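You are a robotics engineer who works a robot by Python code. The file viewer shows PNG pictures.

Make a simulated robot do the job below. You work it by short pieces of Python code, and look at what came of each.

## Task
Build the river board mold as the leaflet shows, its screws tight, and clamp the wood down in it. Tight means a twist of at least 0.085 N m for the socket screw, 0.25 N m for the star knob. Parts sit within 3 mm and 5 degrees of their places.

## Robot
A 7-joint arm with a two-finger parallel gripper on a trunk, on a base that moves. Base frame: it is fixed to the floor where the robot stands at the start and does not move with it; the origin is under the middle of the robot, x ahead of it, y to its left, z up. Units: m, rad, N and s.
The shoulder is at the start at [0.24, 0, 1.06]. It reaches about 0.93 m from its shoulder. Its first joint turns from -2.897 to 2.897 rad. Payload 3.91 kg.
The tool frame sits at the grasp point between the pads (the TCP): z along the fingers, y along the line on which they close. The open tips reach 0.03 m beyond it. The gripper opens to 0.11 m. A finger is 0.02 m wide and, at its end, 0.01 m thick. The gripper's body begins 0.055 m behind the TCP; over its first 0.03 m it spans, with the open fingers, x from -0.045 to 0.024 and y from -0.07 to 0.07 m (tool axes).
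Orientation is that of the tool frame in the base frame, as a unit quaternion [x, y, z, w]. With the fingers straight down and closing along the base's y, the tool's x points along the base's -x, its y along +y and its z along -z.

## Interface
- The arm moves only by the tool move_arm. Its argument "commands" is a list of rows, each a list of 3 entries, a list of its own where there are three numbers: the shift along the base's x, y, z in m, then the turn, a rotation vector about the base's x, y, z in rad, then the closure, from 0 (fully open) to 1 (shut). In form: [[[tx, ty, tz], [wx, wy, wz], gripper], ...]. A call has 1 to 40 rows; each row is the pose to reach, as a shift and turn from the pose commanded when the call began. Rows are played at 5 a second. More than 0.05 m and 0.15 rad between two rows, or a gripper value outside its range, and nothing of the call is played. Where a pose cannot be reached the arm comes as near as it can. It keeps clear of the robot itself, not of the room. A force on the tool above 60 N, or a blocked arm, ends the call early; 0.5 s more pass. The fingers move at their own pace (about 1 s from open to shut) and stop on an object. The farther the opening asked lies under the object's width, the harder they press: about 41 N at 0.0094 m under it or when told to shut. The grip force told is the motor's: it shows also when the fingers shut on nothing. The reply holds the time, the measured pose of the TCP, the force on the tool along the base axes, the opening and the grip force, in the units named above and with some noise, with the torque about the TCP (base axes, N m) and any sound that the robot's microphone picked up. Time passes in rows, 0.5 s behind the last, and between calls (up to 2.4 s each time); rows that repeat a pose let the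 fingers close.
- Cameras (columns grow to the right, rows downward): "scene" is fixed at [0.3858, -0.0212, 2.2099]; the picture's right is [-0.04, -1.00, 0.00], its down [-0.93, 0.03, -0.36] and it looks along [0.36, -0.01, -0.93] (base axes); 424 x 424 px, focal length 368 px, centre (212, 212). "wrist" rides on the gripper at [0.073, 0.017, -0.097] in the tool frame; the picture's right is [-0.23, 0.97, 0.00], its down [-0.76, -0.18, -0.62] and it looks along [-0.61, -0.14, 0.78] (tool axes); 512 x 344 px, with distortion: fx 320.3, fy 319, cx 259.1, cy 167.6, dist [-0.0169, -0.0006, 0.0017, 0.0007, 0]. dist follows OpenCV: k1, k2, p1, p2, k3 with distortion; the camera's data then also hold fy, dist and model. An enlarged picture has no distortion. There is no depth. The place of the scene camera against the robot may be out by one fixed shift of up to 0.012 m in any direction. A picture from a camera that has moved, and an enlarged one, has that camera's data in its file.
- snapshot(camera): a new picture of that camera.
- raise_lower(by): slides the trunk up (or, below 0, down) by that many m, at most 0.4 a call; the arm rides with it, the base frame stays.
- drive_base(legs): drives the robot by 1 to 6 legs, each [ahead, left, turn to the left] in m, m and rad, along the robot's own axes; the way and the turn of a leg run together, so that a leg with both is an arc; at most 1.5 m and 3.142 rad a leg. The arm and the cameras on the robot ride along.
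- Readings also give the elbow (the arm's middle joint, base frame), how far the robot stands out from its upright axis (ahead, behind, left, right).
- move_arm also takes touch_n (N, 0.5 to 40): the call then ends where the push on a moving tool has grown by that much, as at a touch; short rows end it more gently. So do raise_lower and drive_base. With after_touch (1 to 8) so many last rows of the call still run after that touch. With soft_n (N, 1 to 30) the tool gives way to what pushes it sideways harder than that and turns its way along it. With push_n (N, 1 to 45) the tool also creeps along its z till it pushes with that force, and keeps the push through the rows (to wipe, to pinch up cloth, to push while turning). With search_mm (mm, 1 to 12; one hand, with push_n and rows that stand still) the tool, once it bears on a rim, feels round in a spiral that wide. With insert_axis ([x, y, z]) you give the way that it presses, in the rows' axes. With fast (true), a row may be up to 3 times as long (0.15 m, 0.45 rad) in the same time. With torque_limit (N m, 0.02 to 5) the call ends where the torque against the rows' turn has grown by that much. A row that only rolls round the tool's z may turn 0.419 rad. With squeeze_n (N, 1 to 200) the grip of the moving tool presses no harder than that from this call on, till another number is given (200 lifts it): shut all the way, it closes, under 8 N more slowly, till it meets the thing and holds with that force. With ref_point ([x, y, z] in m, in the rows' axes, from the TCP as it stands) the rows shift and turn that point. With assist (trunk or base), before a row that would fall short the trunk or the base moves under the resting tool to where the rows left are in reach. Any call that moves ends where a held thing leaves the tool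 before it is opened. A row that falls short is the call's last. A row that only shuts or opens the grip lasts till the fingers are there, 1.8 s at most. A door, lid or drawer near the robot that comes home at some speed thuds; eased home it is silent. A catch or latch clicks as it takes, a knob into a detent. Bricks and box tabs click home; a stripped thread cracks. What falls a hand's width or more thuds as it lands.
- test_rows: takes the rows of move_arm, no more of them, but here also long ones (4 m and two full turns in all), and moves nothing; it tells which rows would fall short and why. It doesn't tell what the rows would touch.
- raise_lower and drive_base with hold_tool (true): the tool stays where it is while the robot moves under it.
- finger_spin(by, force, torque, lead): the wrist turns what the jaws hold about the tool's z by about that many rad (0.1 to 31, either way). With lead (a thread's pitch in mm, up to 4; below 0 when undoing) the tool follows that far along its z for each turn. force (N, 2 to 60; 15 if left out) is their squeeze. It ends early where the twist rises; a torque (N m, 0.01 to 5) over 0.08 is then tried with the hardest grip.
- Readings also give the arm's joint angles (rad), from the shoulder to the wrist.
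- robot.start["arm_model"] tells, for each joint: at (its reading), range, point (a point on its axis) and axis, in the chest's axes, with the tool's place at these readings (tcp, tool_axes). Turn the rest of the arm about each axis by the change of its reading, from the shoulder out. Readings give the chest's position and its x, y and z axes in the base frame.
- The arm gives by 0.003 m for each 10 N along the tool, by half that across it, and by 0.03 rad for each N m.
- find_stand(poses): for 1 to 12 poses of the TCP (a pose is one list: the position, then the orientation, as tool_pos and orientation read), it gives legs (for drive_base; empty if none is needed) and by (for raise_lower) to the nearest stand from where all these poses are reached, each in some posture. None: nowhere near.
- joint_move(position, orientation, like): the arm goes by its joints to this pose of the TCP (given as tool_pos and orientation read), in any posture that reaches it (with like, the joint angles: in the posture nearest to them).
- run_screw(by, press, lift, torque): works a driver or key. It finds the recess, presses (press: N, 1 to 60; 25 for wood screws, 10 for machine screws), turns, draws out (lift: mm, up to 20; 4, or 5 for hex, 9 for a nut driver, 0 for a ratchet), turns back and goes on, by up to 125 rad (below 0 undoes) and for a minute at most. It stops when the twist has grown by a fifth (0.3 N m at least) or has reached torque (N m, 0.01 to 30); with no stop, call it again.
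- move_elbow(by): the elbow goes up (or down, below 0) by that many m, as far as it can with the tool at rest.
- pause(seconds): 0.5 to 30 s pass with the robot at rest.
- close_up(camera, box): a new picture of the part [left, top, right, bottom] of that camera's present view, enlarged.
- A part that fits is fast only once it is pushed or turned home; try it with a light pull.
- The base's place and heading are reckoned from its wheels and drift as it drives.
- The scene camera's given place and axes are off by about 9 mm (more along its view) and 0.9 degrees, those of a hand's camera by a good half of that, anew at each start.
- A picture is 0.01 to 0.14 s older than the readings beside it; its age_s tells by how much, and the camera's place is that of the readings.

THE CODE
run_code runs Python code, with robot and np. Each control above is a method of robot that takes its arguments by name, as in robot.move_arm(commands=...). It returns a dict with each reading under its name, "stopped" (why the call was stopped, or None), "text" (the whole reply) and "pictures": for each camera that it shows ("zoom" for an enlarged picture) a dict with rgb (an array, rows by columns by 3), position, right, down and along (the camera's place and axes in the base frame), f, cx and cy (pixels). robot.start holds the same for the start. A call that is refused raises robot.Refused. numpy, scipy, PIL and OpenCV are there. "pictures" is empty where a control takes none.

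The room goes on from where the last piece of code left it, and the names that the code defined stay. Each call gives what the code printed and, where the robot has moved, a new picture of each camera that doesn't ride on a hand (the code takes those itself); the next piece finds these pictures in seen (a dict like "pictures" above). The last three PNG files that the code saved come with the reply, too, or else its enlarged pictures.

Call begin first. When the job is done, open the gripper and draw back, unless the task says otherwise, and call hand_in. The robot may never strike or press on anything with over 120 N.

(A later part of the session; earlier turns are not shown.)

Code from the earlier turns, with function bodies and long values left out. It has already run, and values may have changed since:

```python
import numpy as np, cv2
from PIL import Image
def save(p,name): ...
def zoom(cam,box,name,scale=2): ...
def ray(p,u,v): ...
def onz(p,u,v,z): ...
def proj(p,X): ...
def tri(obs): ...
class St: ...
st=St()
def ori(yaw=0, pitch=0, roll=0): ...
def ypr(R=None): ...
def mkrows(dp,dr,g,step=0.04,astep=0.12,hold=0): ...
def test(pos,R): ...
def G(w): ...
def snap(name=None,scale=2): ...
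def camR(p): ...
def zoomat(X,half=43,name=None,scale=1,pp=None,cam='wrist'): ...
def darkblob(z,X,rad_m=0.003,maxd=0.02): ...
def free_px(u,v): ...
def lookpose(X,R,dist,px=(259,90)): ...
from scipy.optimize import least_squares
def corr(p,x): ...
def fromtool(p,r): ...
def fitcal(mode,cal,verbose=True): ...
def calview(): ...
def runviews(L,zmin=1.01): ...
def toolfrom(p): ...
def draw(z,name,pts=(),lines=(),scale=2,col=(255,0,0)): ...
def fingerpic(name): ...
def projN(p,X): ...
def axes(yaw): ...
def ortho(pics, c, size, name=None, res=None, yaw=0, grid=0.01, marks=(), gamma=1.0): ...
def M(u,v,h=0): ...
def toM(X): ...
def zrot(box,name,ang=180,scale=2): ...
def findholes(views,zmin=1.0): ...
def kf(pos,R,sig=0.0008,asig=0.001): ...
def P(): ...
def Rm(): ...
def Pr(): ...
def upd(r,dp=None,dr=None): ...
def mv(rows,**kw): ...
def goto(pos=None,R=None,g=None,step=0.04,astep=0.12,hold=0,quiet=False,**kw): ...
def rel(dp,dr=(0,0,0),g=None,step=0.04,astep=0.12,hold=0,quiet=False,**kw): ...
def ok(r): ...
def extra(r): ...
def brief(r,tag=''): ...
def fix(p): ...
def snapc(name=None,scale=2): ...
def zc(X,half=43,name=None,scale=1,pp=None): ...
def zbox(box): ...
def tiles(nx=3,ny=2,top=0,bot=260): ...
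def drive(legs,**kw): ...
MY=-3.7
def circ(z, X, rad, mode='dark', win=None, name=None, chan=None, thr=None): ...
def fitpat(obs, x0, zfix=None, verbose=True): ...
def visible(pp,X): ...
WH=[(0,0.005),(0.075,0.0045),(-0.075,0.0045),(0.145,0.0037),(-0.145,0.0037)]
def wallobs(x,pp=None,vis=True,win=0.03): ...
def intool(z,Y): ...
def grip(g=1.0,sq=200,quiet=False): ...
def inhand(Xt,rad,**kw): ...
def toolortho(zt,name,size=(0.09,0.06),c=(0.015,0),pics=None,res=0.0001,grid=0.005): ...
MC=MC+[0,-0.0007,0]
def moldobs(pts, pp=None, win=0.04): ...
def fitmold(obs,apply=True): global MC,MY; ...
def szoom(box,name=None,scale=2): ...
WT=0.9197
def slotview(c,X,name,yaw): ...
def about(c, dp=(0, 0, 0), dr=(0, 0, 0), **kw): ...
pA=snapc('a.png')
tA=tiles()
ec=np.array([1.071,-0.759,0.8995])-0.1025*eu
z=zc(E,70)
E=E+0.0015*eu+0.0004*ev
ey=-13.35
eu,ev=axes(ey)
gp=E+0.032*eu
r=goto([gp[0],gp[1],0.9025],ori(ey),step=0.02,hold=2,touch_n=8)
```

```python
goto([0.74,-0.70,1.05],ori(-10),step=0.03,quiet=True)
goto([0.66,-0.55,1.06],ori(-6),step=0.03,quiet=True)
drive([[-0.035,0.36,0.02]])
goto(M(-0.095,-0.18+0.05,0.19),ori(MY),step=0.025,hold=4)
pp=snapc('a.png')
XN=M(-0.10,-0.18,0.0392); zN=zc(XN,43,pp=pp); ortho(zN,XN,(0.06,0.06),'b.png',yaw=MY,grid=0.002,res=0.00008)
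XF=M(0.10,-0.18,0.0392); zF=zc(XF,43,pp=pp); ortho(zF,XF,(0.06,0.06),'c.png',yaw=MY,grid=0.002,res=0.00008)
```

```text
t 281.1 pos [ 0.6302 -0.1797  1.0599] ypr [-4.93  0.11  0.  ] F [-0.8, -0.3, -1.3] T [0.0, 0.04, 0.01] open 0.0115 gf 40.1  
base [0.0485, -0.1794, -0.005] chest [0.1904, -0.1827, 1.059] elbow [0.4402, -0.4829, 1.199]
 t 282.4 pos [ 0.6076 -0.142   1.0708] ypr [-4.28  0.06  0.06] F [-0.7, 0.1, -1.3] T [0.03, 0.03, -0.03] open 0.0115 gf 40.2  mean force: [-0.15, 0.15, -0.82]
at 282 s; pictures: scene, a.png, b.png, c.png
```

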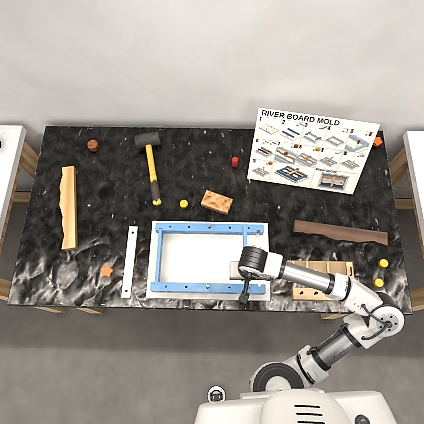

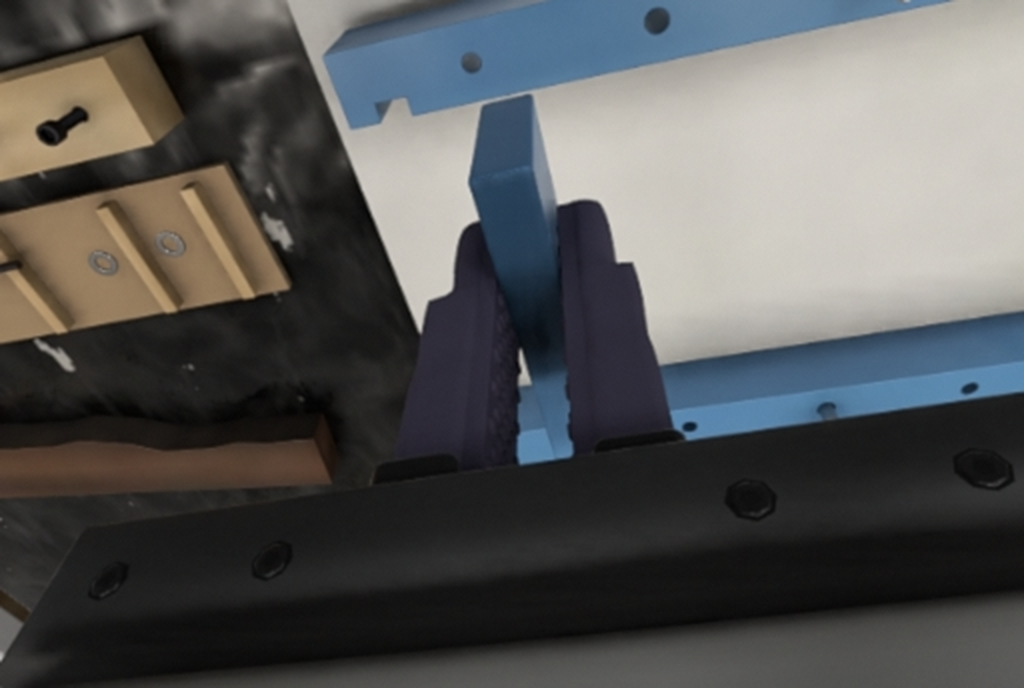

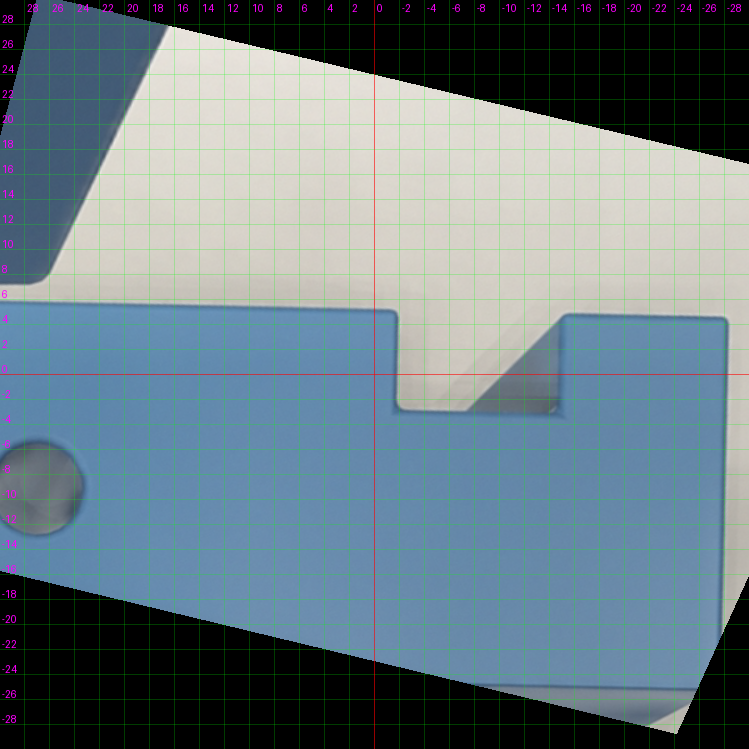

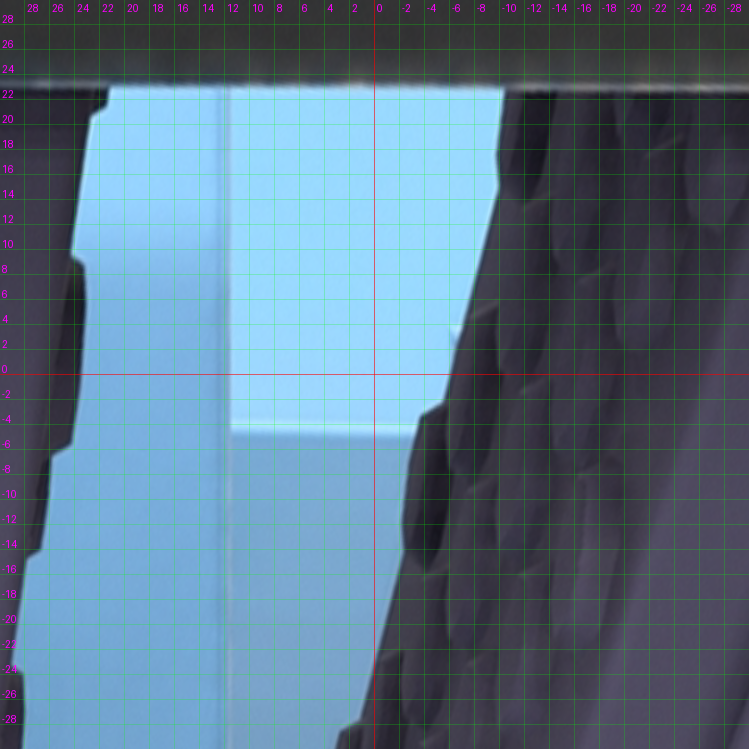

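```python
WALLH=[(u,v,0.0392,r) for u in(0.11,-0.11) for v,r in WH[1:]]
def moldobs(pts,pp=None,win=0.04,vis=True):
    pp=pp or snapc(); out=[]
    for u,v,h,r in pts:
        X=M(u,v,h); a,b=proj(pp,X)
        if (X-pp['position'])@pp['along']<0.05 or not(8<a<504 and 6<b<255-a/512*62): continue
        if vis and not visible(pp,X): continue
        z=zc(X,43,pp=pp); c=circ(z,X,r,win=win)
        if c is None: print((u,v),'?',end='; '); continue
        print((u,v),np.round((toM(c[0])-[u,v,h])[:2]*1000,2),round(c[1]*1000,1),end='; '); out.append((z,(u,v,h),c[0]))
    print(); return out
mo=moldobs(WALLH,vis=False,win=0.05); fitmold(mo)
goto(M(-0.095,-0.18-0.055,0.19),ori(MY),step=0.025,hold=4)
pp=snapc('a.png')
mo=moldobs(WALLH,vis=False,pp=pp); fitmold(mo,False)
XN=M(-0.10,-0.18,0.0392); zN=zc(XN,43,pp=pp); ortho(zN,XN,(0.04,0.04),'b.png',yaw=MY,grid=0.002,res=0.00006)
XF=M(0.10,-0.18,0.0392); zF=zc(XF,43,pp=pp); ortho(zF,XF,(0.04,0.04),'c.png',yaw=MY,grid=0.002,res=0.00006)
```

```text
(0.11, 0.075) [  5.96 -12.68] 8.9; (0.11, -0.075) [  2.24 -12.79] 8.4; (-0.11, -0.145) [ 0.99 -7.89] 8.1; 
mold [ 0.7158 -0.0288 -5.4695] shift [  3.4 -10.6] res [ 0.17  0.09 -0.21 -0.03  0.04 -0.07 -0.38]
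 t 284.3 pos [ 0.5987 -0.2536  1.07  ] ypr [-5.41 -0.07 -0.  ] F [0.4, 0.1, -0.7] T [-0.02, 0.06, 0.02] open 0.0115 gf 39.6  mean force: [0.2, -0.26, -0.94]
(0.11, -0.075) [ 0.41 -0.85] 8.7; (0.11, -0.145) [ 0.21 -1.08] 7.0; 
mold [ 0.7163 -0.0295 -5.6151] shift [ 0.5 -0.7] res [ 0.02  0.11 -0.02 -0.11 -0.04]
at 284 s; pictures: scene, a.png, b.png, c.png
```

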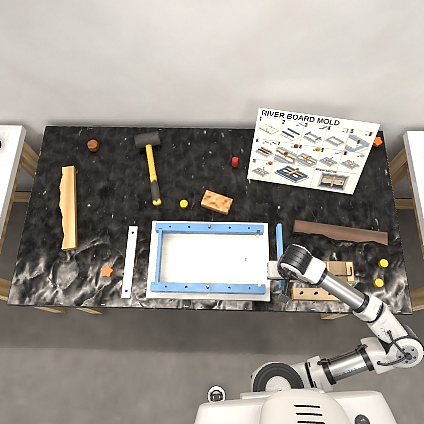

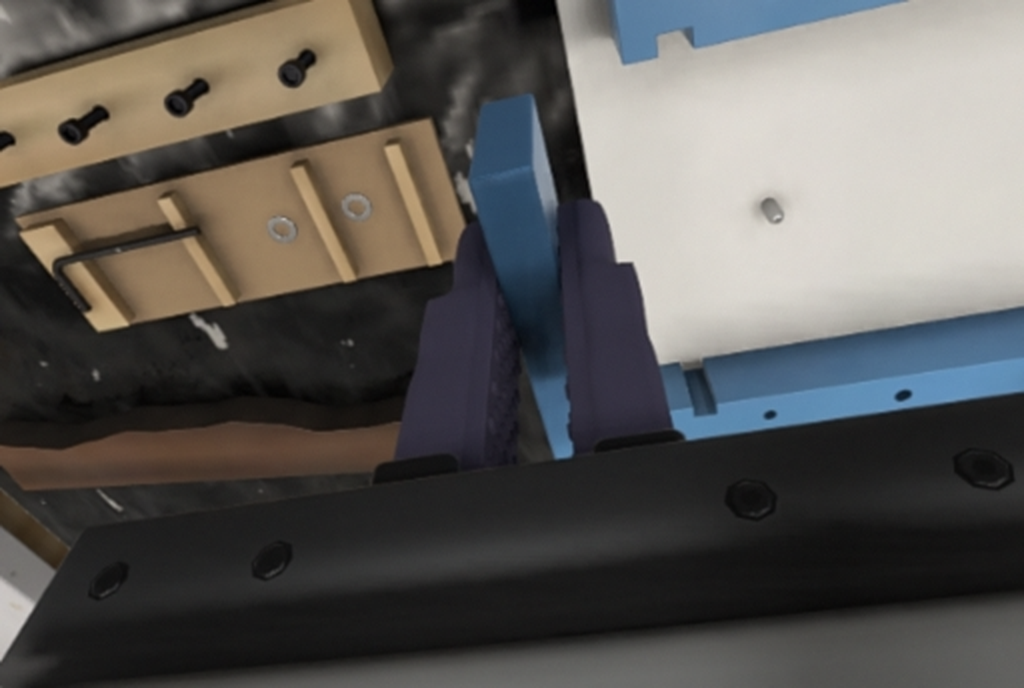

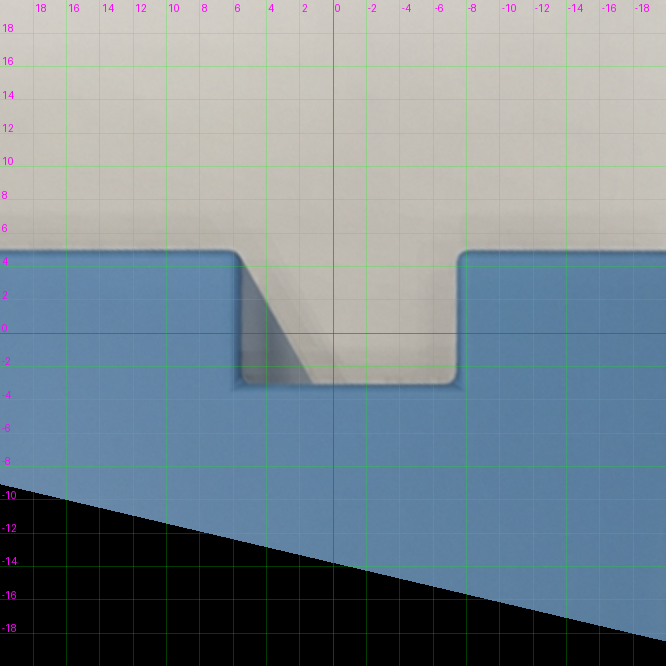

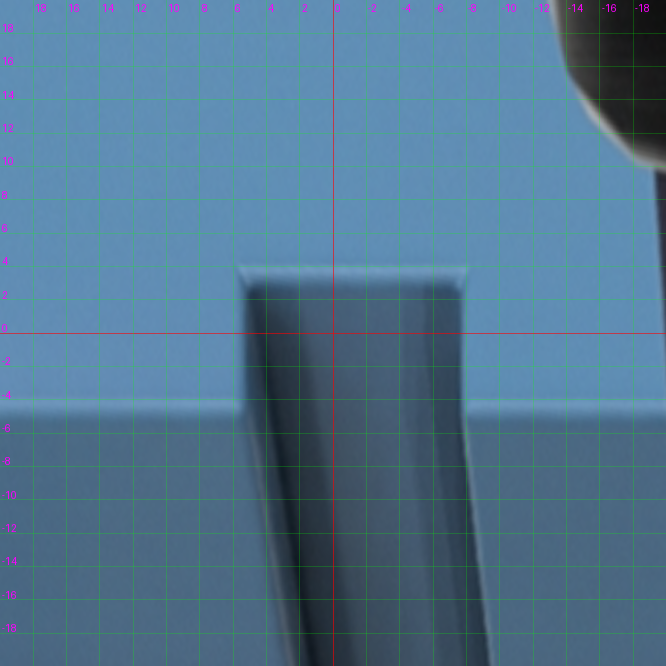

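```python
o=toolortho(0.003,'c.png',size=(0.09,0.02),c=(0.005,0),res=0.00005,pics=[zbox([200,50,320,130]),zbox([210,120,330,200]),zbox([220,170,320,237])]).astype(float)
g=cv2.GaussianBlur(o[...,2]-o[...,0],(0,0),1.5); pts=[]
for row in range(420,1780,20):
    s=np.diff(g[row-8:row+8].mean(0))[55:105]; pts.append((50-row*0.05,(200-(55.5+s.argmax()))*0.05,s.max()))
pts=np.array(pts); print(np.round(pts[::3],2).tolist())
cN=np.array([0.0313,0,0.043])
R=ori(-5.54-0.15,1.2); tgt=M(-0.1024,-0.181); tgt[2]=WT+0.003
goto(tgt-R.apply(cN)+[0,0,0.02],R,step=0.02,quiet=True)
goto(tgt-R.apply(cN),R,step=0.005,hold=3,touch_n=3)
XN=M(-0.10,-0.181,WT-MC[2]); z=slotview(cN,XN,'a.png',MY)
szoom([243,215,273,245],'b.png')
```

```text
[[29.0, 6.02, 11.5], [26.0, 6.02, 10.32], [23.0, 6.02, 7.52], [20.0, 6.02, 6.01], [17.0, 6.02, 8.88], [14.0, 5.98, 8.31], [11.0, 5.98, 7.12], [8.0, 5.98, 3.08], [5.0, 5.38, 1.78], [2.0, 5.43, 1.34], [-1.0, 5.43, 1.3], [-4.0, 5.88, 1.22], [-7.0, 5.88, 0.58], [-10.0, 5.88, 3.15], [-13.0, 5.88, 7.64], [-16.0, 5.82, 8.99], [-19.0, 5.88, 13.06], [-22.0, 5.82, 13.47], [-25.0, 5.82, 13.69], [-28.0, 5.82, 12.91], [-31.0, 5.82, 13.51], [-34.0, 5.82, 12.92], [-37.0, 5.78, 12.35]]
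 t 287.5 pos [ 0.6268 -0.202   0.9659] ypr [-5.56  1.26 -0.05] F [-0.3, -0.7, -1.0] T [0.02, 0.06, 0.01] open 0.0115 gf 39.7  mean force: [0.51, -0.3, -1.0]
corner in mold frame [-102.31 -180.79   41.69] rel [-2.31  0.21  2.49]
at 288 s; pictures: scene, c.png, a.png, b.png
```

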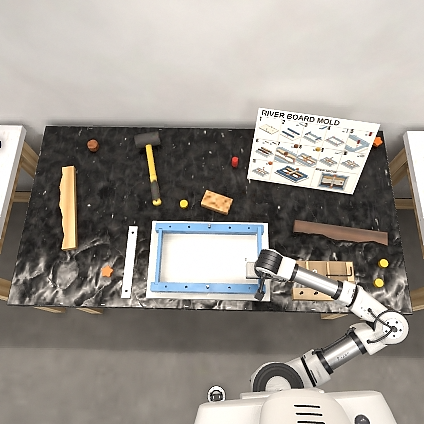

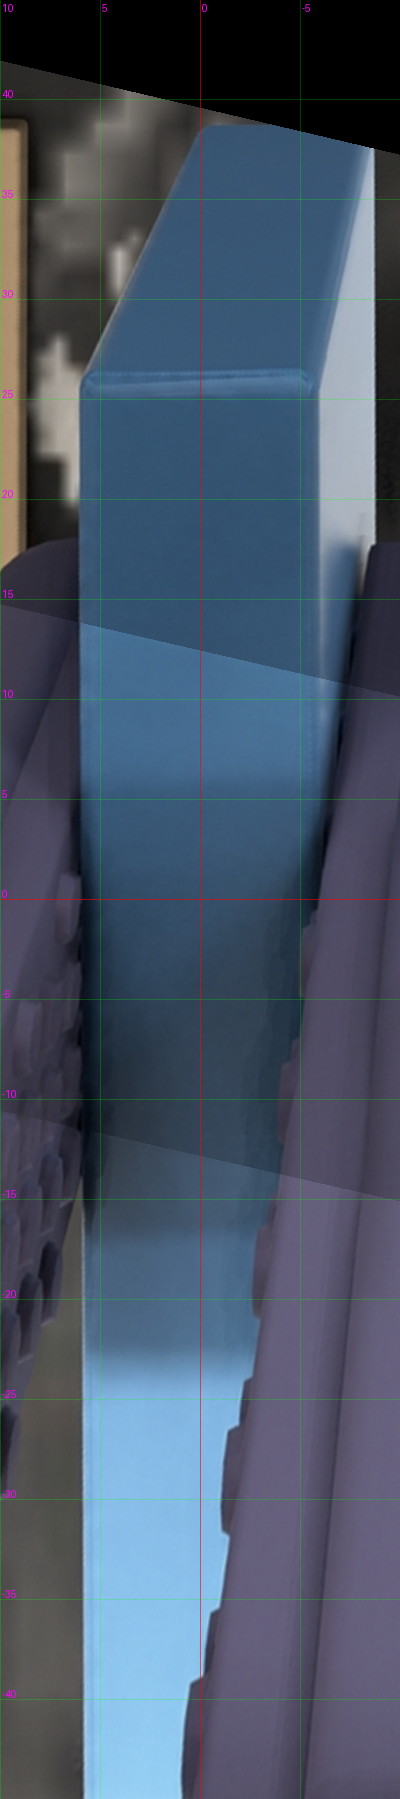

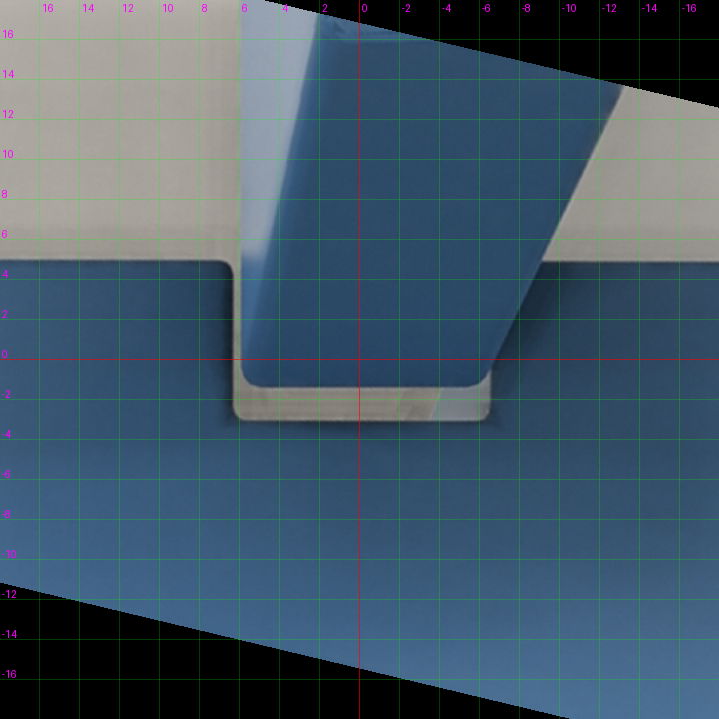

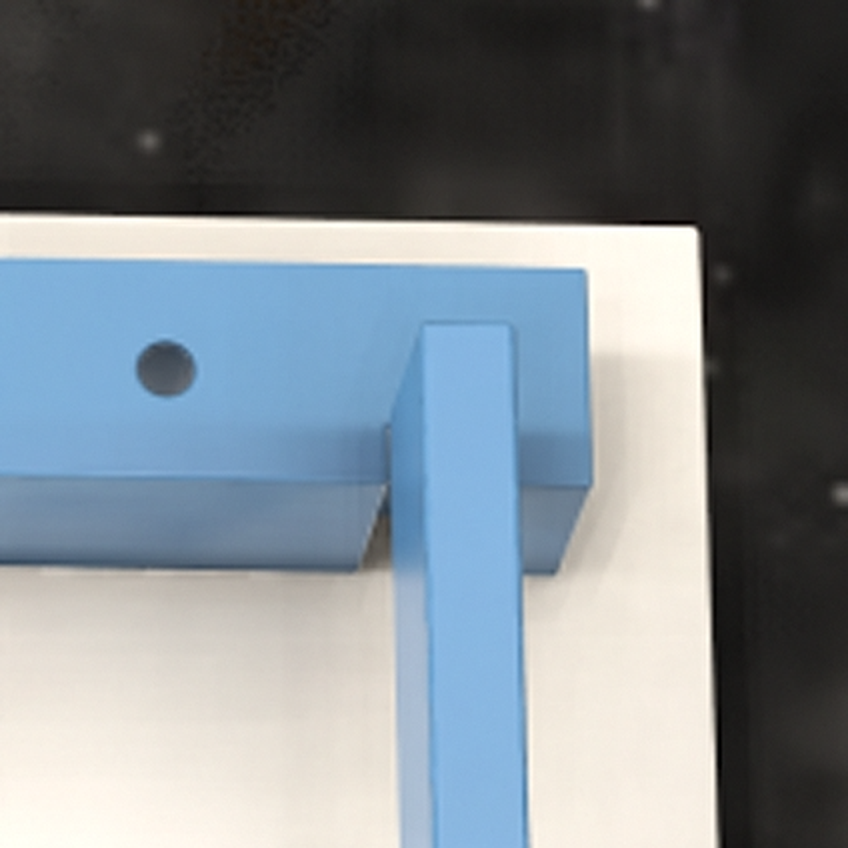

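```python
eu,ev=axes(MY)
about(cN,-0.0003*ev,[0,0,np.radians(-0.1)],hold=2)
r=rel([0,0,-0.0052],step=0.001,hold=3,touch_n=2.5)
z=slotview(cN,XN,'a.png',MY); szoom([243,215,273,245],'b.png')
```

```text
t 288.2 pos [ 0.6269 -0.2022  0.9659] ypr [-5.63  1.31 -0.09] F [0.2, 0.0, 0.0] T [-0.01, 0.04, 0.02] open 0.0115 gf 39.6  mean force: [0.77, -0.23, -0.91]
 t 290.2 pos [ 0.6272 -0.202   0.9611] ypr [-5.5   1.34 -0.12] F [0.7, 0.7, -0.8] T [-0.01, 0.05, -0.01] open 0.0115 gf 40.3  mean force: [0.5, -0.07, -1.4]
corner in mold frame [-101.92 -180.81   37.04] rel [-1.92  0.19 -2.16]
at 290 s; pictures: scene, a.png, b.png
```

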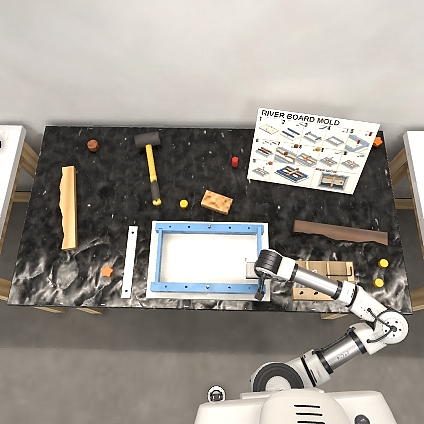

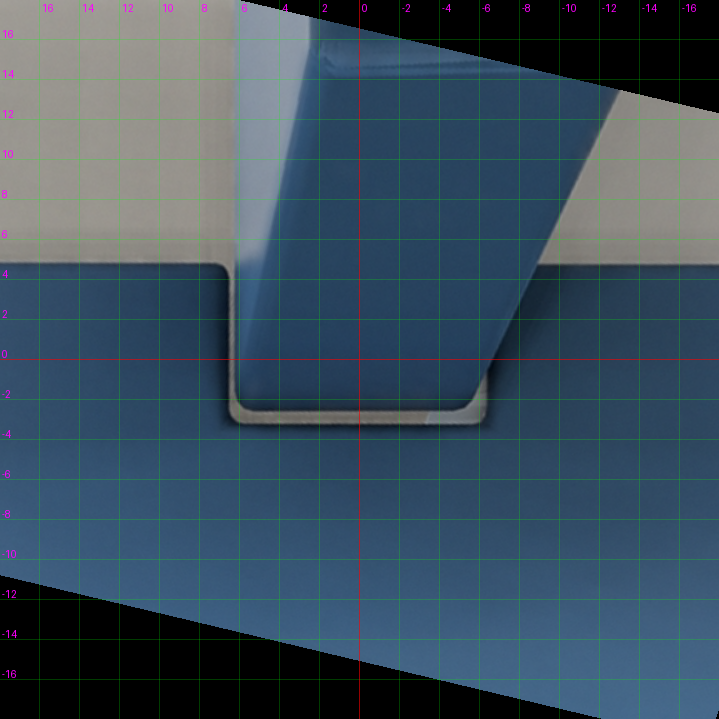

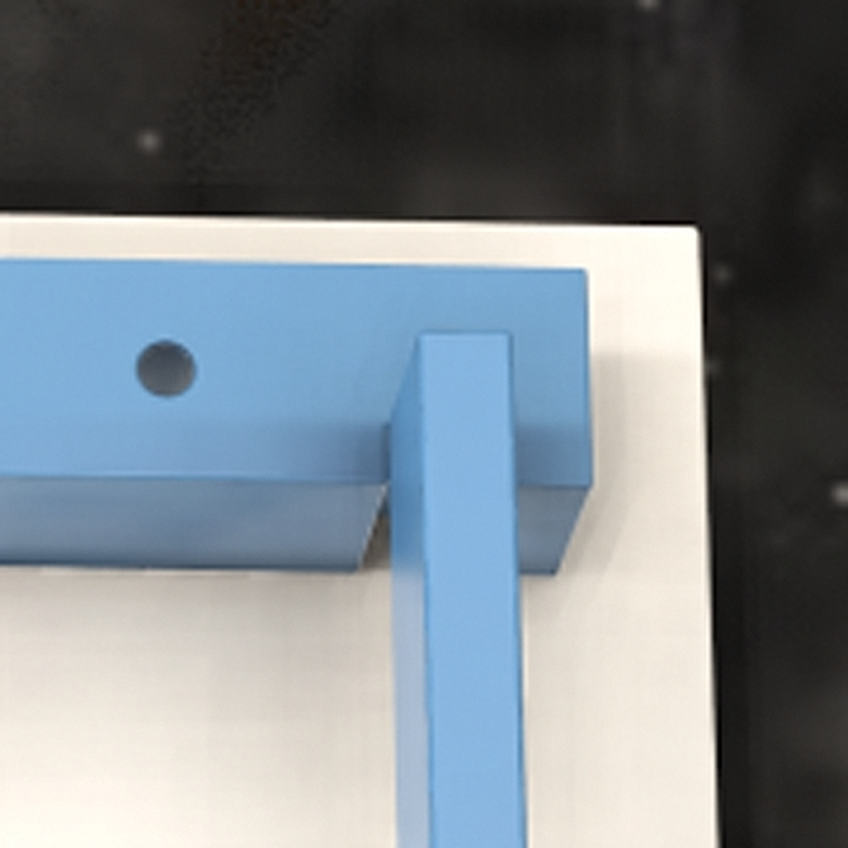

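```python
about(cN,-0.0003*eu,[0,0,np.radians(-0.12)],hold=2)
good=True
for i in range(3):
    r=about(cN,(0,0,-0.0005),ev*np.radians(0.43),hold=3)
    if abs(r['torque'][1]-0.06)>0.15: good=False; break
if good:
    r=rel([0,0,-0.008],step=0.002,hold=2,touch_n=3)
    if ok(r) and abs(r['torque'][1]-0.06)<0.2: r=rel([0,0,-0.031],step=0.002,hold=2,touch_n=5)
r=upd(robot.pause(seconds=0.6)); brief(r)
z=slotview(cN,XN,'a.png',MY); szoom([243,215,273,245],'b.png')
```

```text
t 290.9 pos [ 0.6273 -0.2018  0.9614] ypr [-5.69  1.34 -0.16] F [0.1, 0.3, -0.3] T [0.05, 0.06, 0.01] open 0.0115 gf 40.0  mean force: [-0.22, -0.22, -0.87]
 t 291.8 pos [ 0.6274 -0.2025  0.9606] ypr [-5.74  1.02 -0.2 ] F [-0.8, 0.2, -0.3] T [0.01, 0.03, 0.02] open 0.0115 gf 39.7  mean force: [-0.1, -0.12, -0.65]
 t 292.7 pos [ 0.6276 -0.2031  0.96  ] ypr [-5.77  0.67 -0.23] F [0.2, 0.0, -0.9] T [0.0, 0.03, 0.0] open 0.0115 gf 40.2  mean force: [-0.07, -0.22, -1.19]
 t 293.6 pos [ 0.6279 -0.2025  0.959 ] ypr [-5.8   0.2  -0.19] F [-0.5, -0.5, -1.6] T [0.0, 0.07, 0.01] open 0.0115 gf 39.9  mean force: [-0.16, 0.13, -1.14]
 t 295.0 pos [ 0.6278 -0.2024  0.9514] ypr [-5.81  0.13 -0.17] F [-0.6, -0.3, -0.8] T [-0.02, 0.05, 0.09] open 0.0115 gf 39.8  mean force: [0.23, 0.79, -1.21]
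 t 299.0 pos [ 0.6281 -0.2006  0.9214] ypr [-5.84  0.12 -0.11] F [-0.1, 0.5, 0.5] T [0.01, 0.07, 0.06] open 0.0115 gf 39.5 STOP stopped in row 17: the force on the tool changed by as much as was asked; the commanded pose now lies on the row's line, as far along as the tool got
 t 299.6 pos [ 0.6281 -0.2006  0.9214] ypr [-5.84  0.12 -0.11] F [0.2, 0.1, 0.3] T [0.02, 0.06, 0.1] open 0.0115 gf 39.8  mean force: [0.34, 0.29, 0.38]
corner in mold frame [-101.58 -180.78   -1.94] rel [ -1.58   0.22 -41.14]
at 300 s; pictures: scene, a.png, b.png
```

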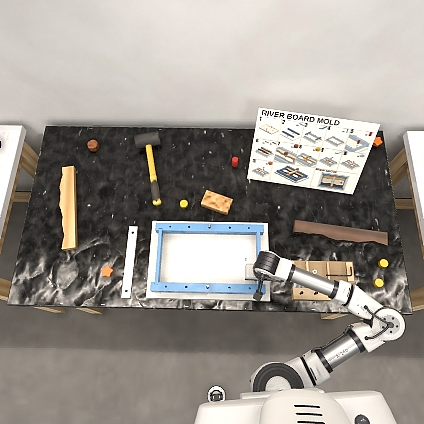

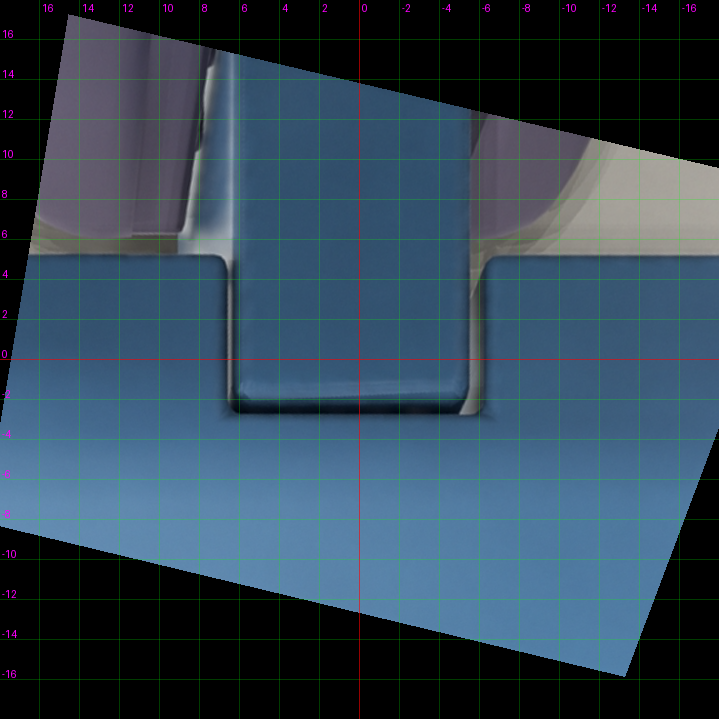

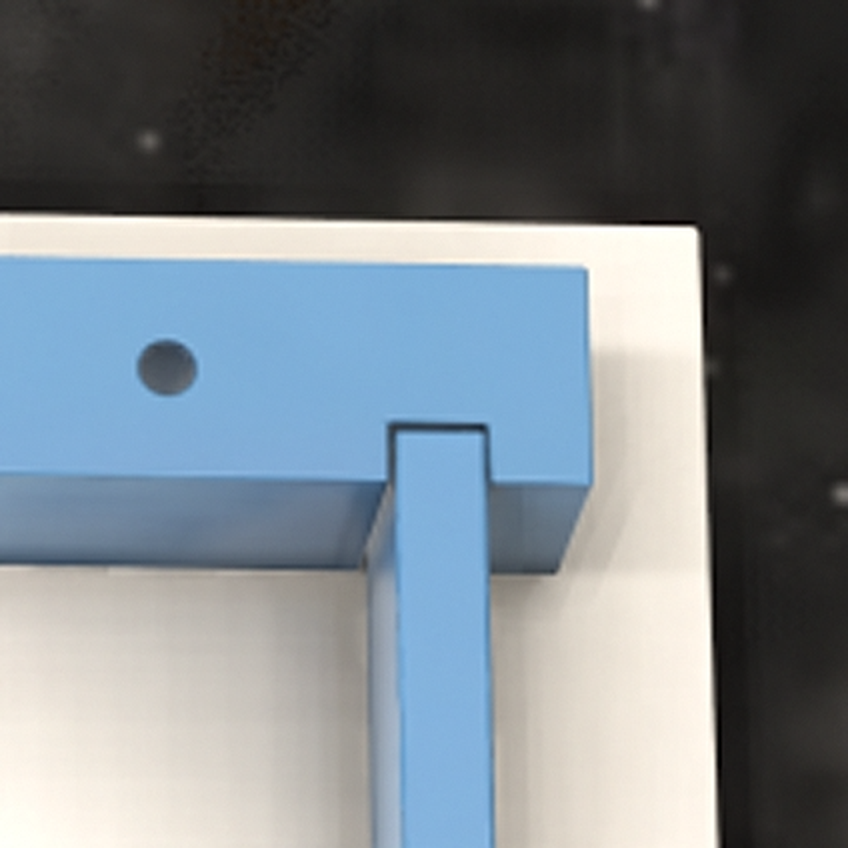

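```python
grip(G(0.036))
rel([0,0,0.13],step=0.025,quiet=True)
goto([0.60,-0.36,1.04],ori(-95.5),g=0,hold=3)
pA=snapc('a.png'); tA=tiles()
print(st.r['text'])
goto([0.60,-0.42,1.04],ori(-185.5),hold=3)
pB=snapc('b.png'); tB=tiles()
```

```text
t 300.8 pos [ 0.6286 -0.2021  0.9216] ypr [-5.85  0.04 -0.16] F [-0.9, 0.5, 0.8] T [-0.01, 0.01, 0.02] open 0.0365 gf 0.0  mean force: [0.05, 0.26, -0.08]
 t 305.9 pos [ 0.5995 -0.3605  1.0394] ypr [-95.44   0.14   0.01] F [0.1, 0.1, 0.1] T [0.0, -0.01, 0.03] open 0.1101 gf 0.0  mean force: [0.32, 0.16, 0.33]
time_s: 305.9
tool_pos: [0.5989, -0.3611, 1.0385]
orientation: [0.74, 0.673, -0.001, 0.001]
contact_force: [0.1, 0.1, 0.1]
mean force: [0.32, 0.16, 0.33]
torque: [0.0, -0.01, 0.03]
opening: 0.1101
gripper_force: 0.0
joint angles: [1.71, 1.941, -1.206, 2.162, -1.063, 1.646, -0.942]
elbow: [0.275, -0.5183, 1.199]
joints allow a turn about the tool's z of: [0.0, -2.094]
trunk travel left (down, up): [-0.573, 0.109]
robot x, y, heading: [0.0485, -0.1798, -0.005]
stands out: [0.62, 0.34, 0.34, 0.41]
chest position: [0.1901, -0.183, 1.0577]
chest axes: [[1.0, -0.0057, 0.0001], [0.0057, 1.0, 0.0], [-0.0001, 0.0, 1.0]]
 t 309.4 pos [ 0.6003 -0.4201  1.0402] ypr [174.7   0.   -0.1] F [-0.2, -0.3, 0.4] T [-0.01, 0.02, 0.03] open 0.1101 gf 0.0  mean force: [0.26, -0.03, 0.07]
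at 309 s; pictures: scene, a.png, b.png
```

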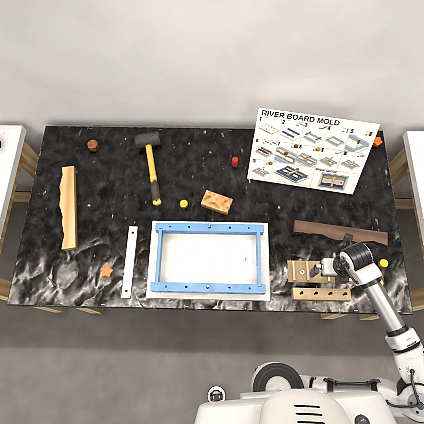

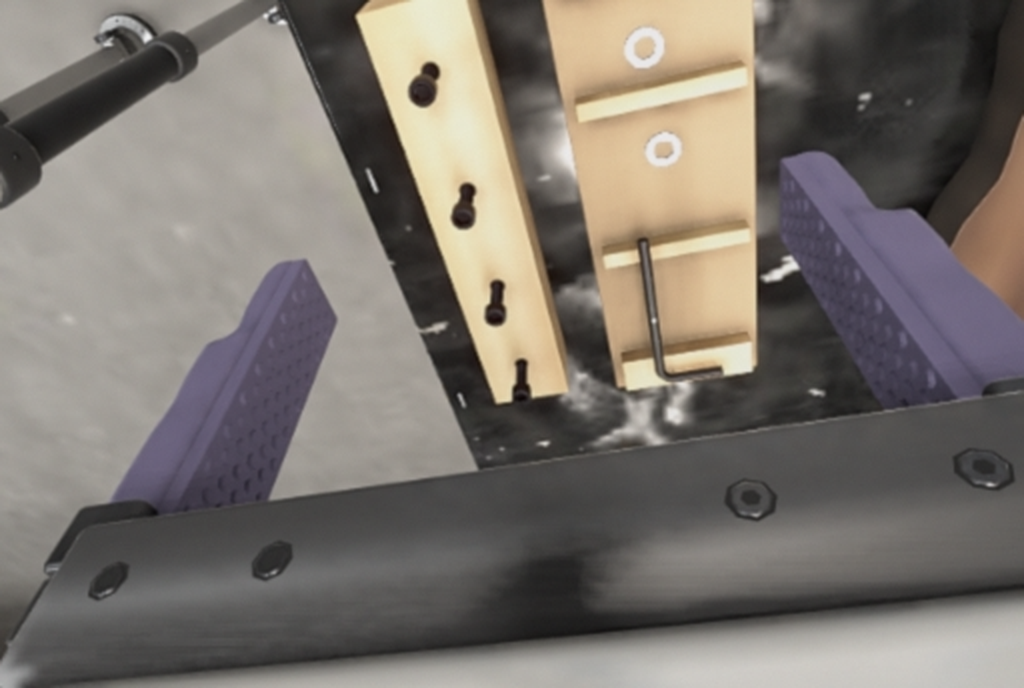

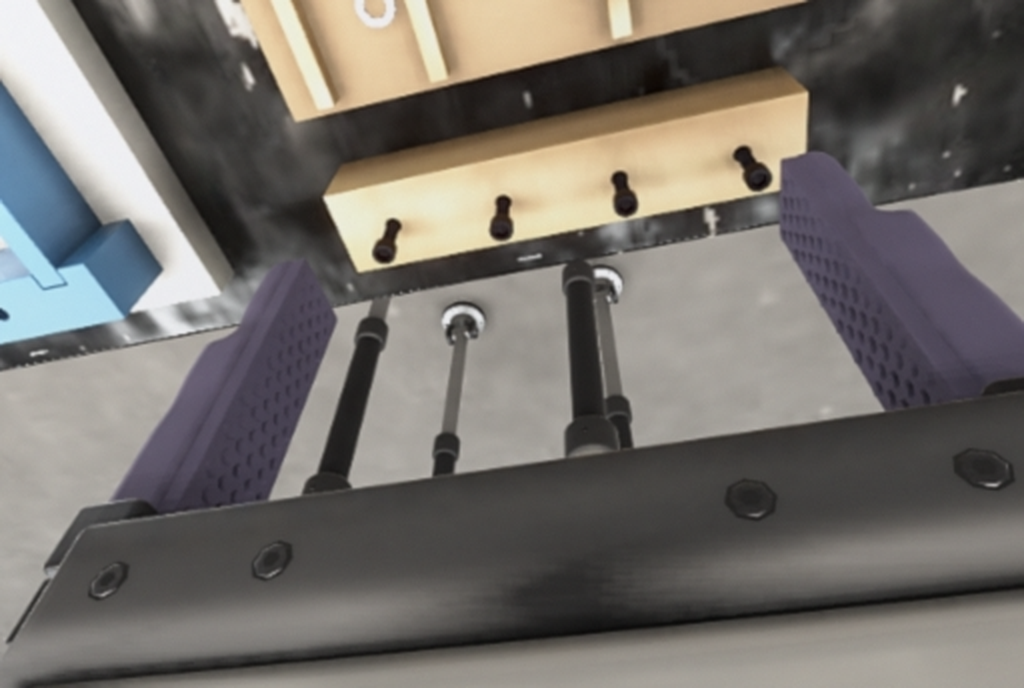

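```python
SA=[(423,93),(463,217),(494,315),(521,392)]; SB=[(384,254),(501,230),(626,205),(758,179)]
SC=[]
for a,b in zip(SA,SB):
    X,e=tri([(pA,a[0]/2-.25,a[1]/2-.25),(pB,b[0]/2-.25,b[1]/2-.25)]); SC.append(X); print(X,e)
print('block corners',tri([(pA,358/2,14/2),(pB,358/2,272/2)]), tri([(pA,497/2,403/2),(pB,808/2,160/2)]))
print('washer1',tri([(pA,645/2,47/2),(pB,376/2,7/2)]))
z=zc(SC[1],43,'a.png',2)
X=SC[0]; ortho([pA]+tA,X,(0.03,0.03),'b.png',grid=0.002,res=0.00005,gamma=0.5)
z=zc(X,43); ortho(z,X,(0.03,0.03),'c.png',grid=0.002,res=0.00005,gamma=0.5)
```

```text
[ 0.5643 -0.3423  0.9183] [0.0005, 0.0005]
[ 0.5592 -0.3918  0.9177] [0.0003, 0.0003]
[ 0.5538 -0.4416  0.9167] [0.0002, 0.0002]
[ 0.549  -0.4913  0.9156] [0.0008, 0.0008]
block corners (array([ 0.5472, -0.3155,  0.8939]), [0.0008, 0.0008]) (array([ 0.5281, -0.521 ,  0.8839]), [0.0039, 0.0039])
washer1 (array([ 0.6436, -0.3674,  0.8678]), [0.0009, 0.0009])
at 309 s; pictures: a.png, b.png, c.png
```

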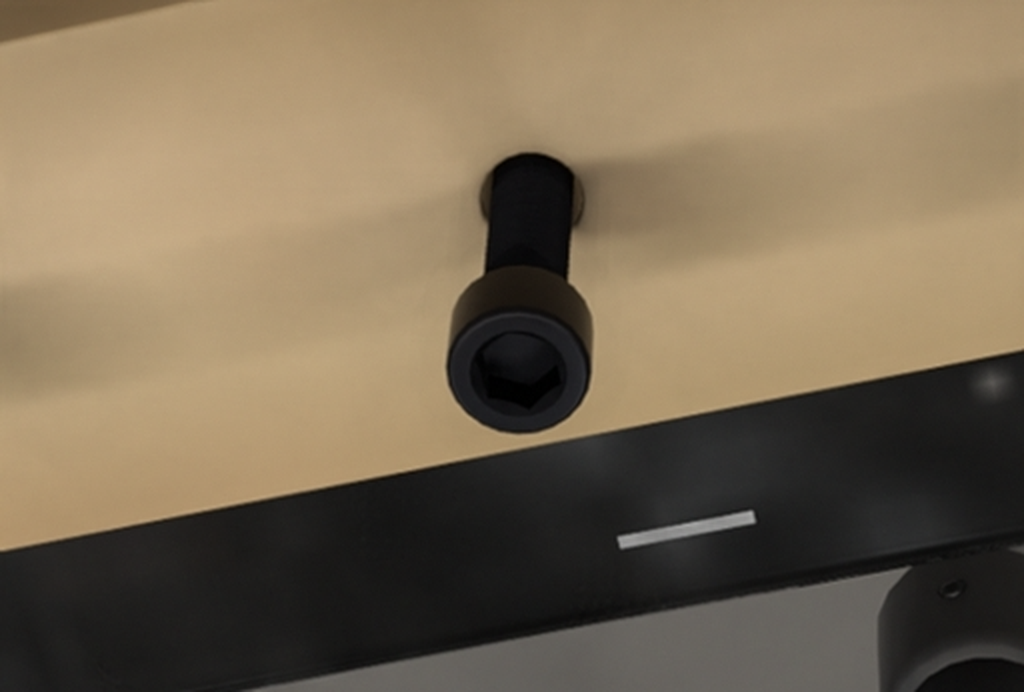

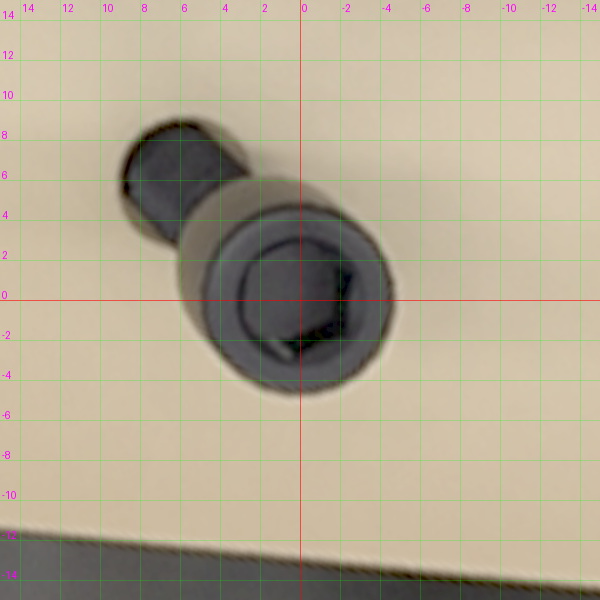

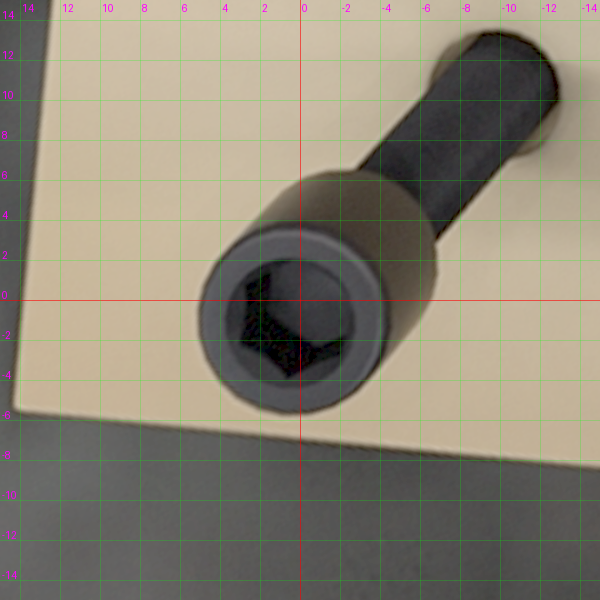

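```python
def farcirc(z,X,rad,chan=None,thr=None,win=None,name=None,span=75,rfix=None,res=None):
    # fit the far half of an upright cylinder's outline (mask = chan>thr) on the plane of its top
    win=win or 2*rad+0.014; res=res or max(0.00005,win/700)
    o=ortho(z,X,(win,win),res=res); H=o.shape[0]; f=o.astype(float)
    g=cv2.GaussianBlur(chan(f) if chan else -f.mean(2),(0,0),1.2); valid=o.sum(2)>0
    c=np.array([H/2,H/2]); away=np.array(X[:2])-z['position'][:2]; a0=np.arctan2(-away[0],-away[1])  # image angle
    from scipy.ndimage import map_coordinates
    r0=rad/res
    for it,(lo,hi) in enumerate([(0.45,1.6),(0.7,1.3),(0.85,1.15),(0.9,1.1)]):
        pts=[]
        for a in a0+np.radians(np.linspace(-span,span,41)):
            rr=np.arange(lo*r0,hi*r0,0.5); xs=c[0]+rr*np.cos(a); ys=c[1]+rr*np.sin(a)
            s=map_coordinates(g,[ys,xs],order=1,mode='nearest'); d=-(s[6:]-s[:-6]); i=d.argmax()+3; pts.append((xs[i],ys[i],d.max()))
        pts=np.array(pts); 
        s=least_squares(lambda q:np.r_[np.hypot(pts[:,0]-q[0],pts[:,1]-q[1])-q[2],(q[2]-(rfix or rad)/res)*(30 if rfix or it==0 else 0.01)],[c[0],c[1],r0],loss='cauchy',f_scale=1.5)
        c=s.x[:2]; r0=s.x[2]
    e=np.median(np.abs(s.fun[:-1]))*res
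    Y=np.array(X)+[(H/2-c[1])*res,(H/2-c[0])*res,0]
    if name:
        im=(255*(o/255.)**0.6).astype(np.uint8); cv2.circle(im,(int(c[0]*16),int(c[1]*16)),int(r0*16),(255,0,0),1,cv2.LINE_AA,4); Image.fromarray(im).save(name)
    return Y,2*r0*res,e
goto([0.60,-0.36,1.04],ori(-140),quiet=True)
X=SC[0].copy(); X[2]=0.917
goto([X[0],X[1],0.975],ori(-95.5),g=G(0.03),hold=3)
z=zc(X,43); Y,d,e=farcirc(z,X,0.005,name='a.png'); print(Y,d,e,intool(z,Y))
goto([Y[0],Y[1],0.95],hold=3)
z2=zc(X,43); Y2,d,e=farcirc(z2,Y,0.005,name='b.png'); print(Y2,d,e,intool(z2,Y2))
```

```text
t 313.3 pos [ 0.5641 -0.3424  0.9749] ypr [-95.51   0.06   0.06] F [0.1, -0.3, -0.4] T [-0.03, 0.02, 0.01] open 0.0301 gf 0.1  mean force: [0.07, 0.0, -0.41]
[ 0.5641 -0.3431  0.917 ] 0.009793749104085332 1.2441848734400196e-05 [-0.0004 -0.0001  0.0583]
 t 314.1 pos [ 0.5638 -0.3432  0.9498] ypr [-95.57   0.12   0.04] F [0.7, -0.6, -0.2] T [-0.01, -0.01, 0.0] open 0.0301 gf 0.1  mean force: [0.2, -0.29, -0.51]
[ 0.5639 -0.3438  0.917 ] 0.009806009364111882 1.1172737531789778e-05 [-0.0006  0.0005  0.0329]
at 314 s; pictures: scene, a.png, b.png
```

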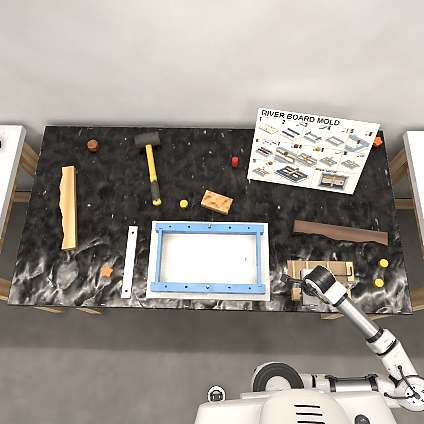

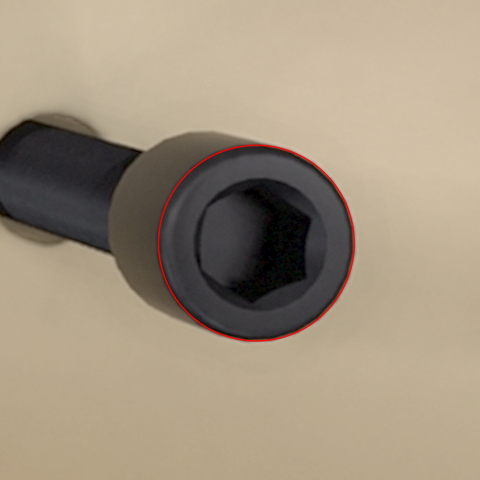

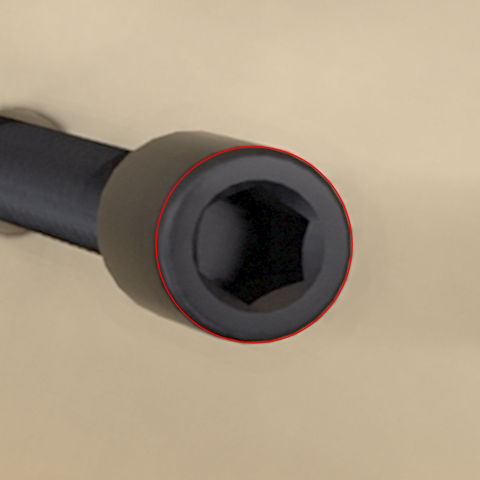

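```python
r=goto([Y2[0],Y2[1],0.939],g=G(0.022),step=0.005,hold=2,touch_n=4)
grip(1.0,6); grip(1.0,25)
r=rel([0,0,0.02],step=0.005,hold=2)
r=rel([0,0,0.05],step=0.01,hold=2)
pp=snapc('a.png')
def sideview(name,z0=0.015,z1=0.09,xr=0.012,res=0.0001,pics=None):
    # resample the wrist picture on the tool's y=0 plane: right = +x, down = +z
    pics=pics or [zbox([200,30,330,117]),zbox([200,80,330,167])]; H=int((z1-z0)/res); W=int(2*xr/res)
    zz=z0+np.arange(H)*res; xx=-xr+np.arange(W)*res
    Q=np.stack([xx[None,:]+0*zz[:,None],np.zeros((H,W)),zz[:,None]+0*xx[None,:]],-1); out=np.zeros((H,W,3),np.uint8)
    for p in pics:
        X=p['T']+Q@p['R'].as_matrix().T; u,v=projN(p,X); m=(u>=0)&(u<511)&(v>=0)&(v<p['rgb'].shape[0]-1)
        im=cv2.remap(p['rgb'],u.astype(np.float32),v.astype(np.float32),cv2.INTER_CUBIC); out[m]=im[m]
    return out
def cyl(z,c0,c1,r,n=24):
    L=[]
    for c in (c0,c1): L.append([z['T']+z['R'].apply(np.array(c)+[r*np.cos(a),r*np.sin(a),0]) for a in np.linspace(0,2*np.pi,n+1)])
    return L
z=zbox([205,45,325,126]); z['rgb']=(255*(z['rgb']/255.)**0.55).astype(np.uint8)
draw(z,'b.png',lines=cyl(z,[0,0,0.022],[0,0,0.028],0.005)+cyl(z,[0,0,0.078],[0,0,0.083],0.003))
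```

```text
t 315.3 pos [ 0.5641 -0.3441  0.9389] ypr [-95.59   0.13   0.03] F [0.7, 0.8, -0.1] T [0.01, 0.01, 0.02] open 0.0222 gf 0.0  mean force: [-0.03, 0.19, 0.19]
 t 317.7 pos [ 0.5641 -0.3441  0.9389] ypr [-95.59   0.13   0.03] F [0.9, 0.1, -0.2] T [0.02, -0.01, 0.01] open 0.0096 gf 6.1  mean force: [0.06, 0.02, -0.25]
 t 318.4 pos [ 0.5641 -0.3441  0.9389] ypr [-95.59   0.13   0.03] F [0.7, 0.9, -0.1] T [-0.01, 0.01, -0.01] open 0.0092 gf 24.0  mean force: [0.14, -0.09, -0.12]
 t 319.7 pos [ 0.5644 -0.3435  0.9585] ypr [-95.59   0.1    0.05] F [0.3, 1.3, 0.2] T [-0.01, 0.02, 0.01] open 0.0092 gf 24.0  mean force: [-0.37, 0.28, 0.04]
 t 321.2 pos [ 0.5644 -0.3436  1.0084] ypr [-95.56   0.09   0.07] F [-0.1, 0.6, -0.7] T [0.02, -0.03, 0.0] open 0.0092 gf 24.9  mean force: [-0.16, 0.05, 0.0]
at 321 s; pictures: scene, a.png, b.png
```

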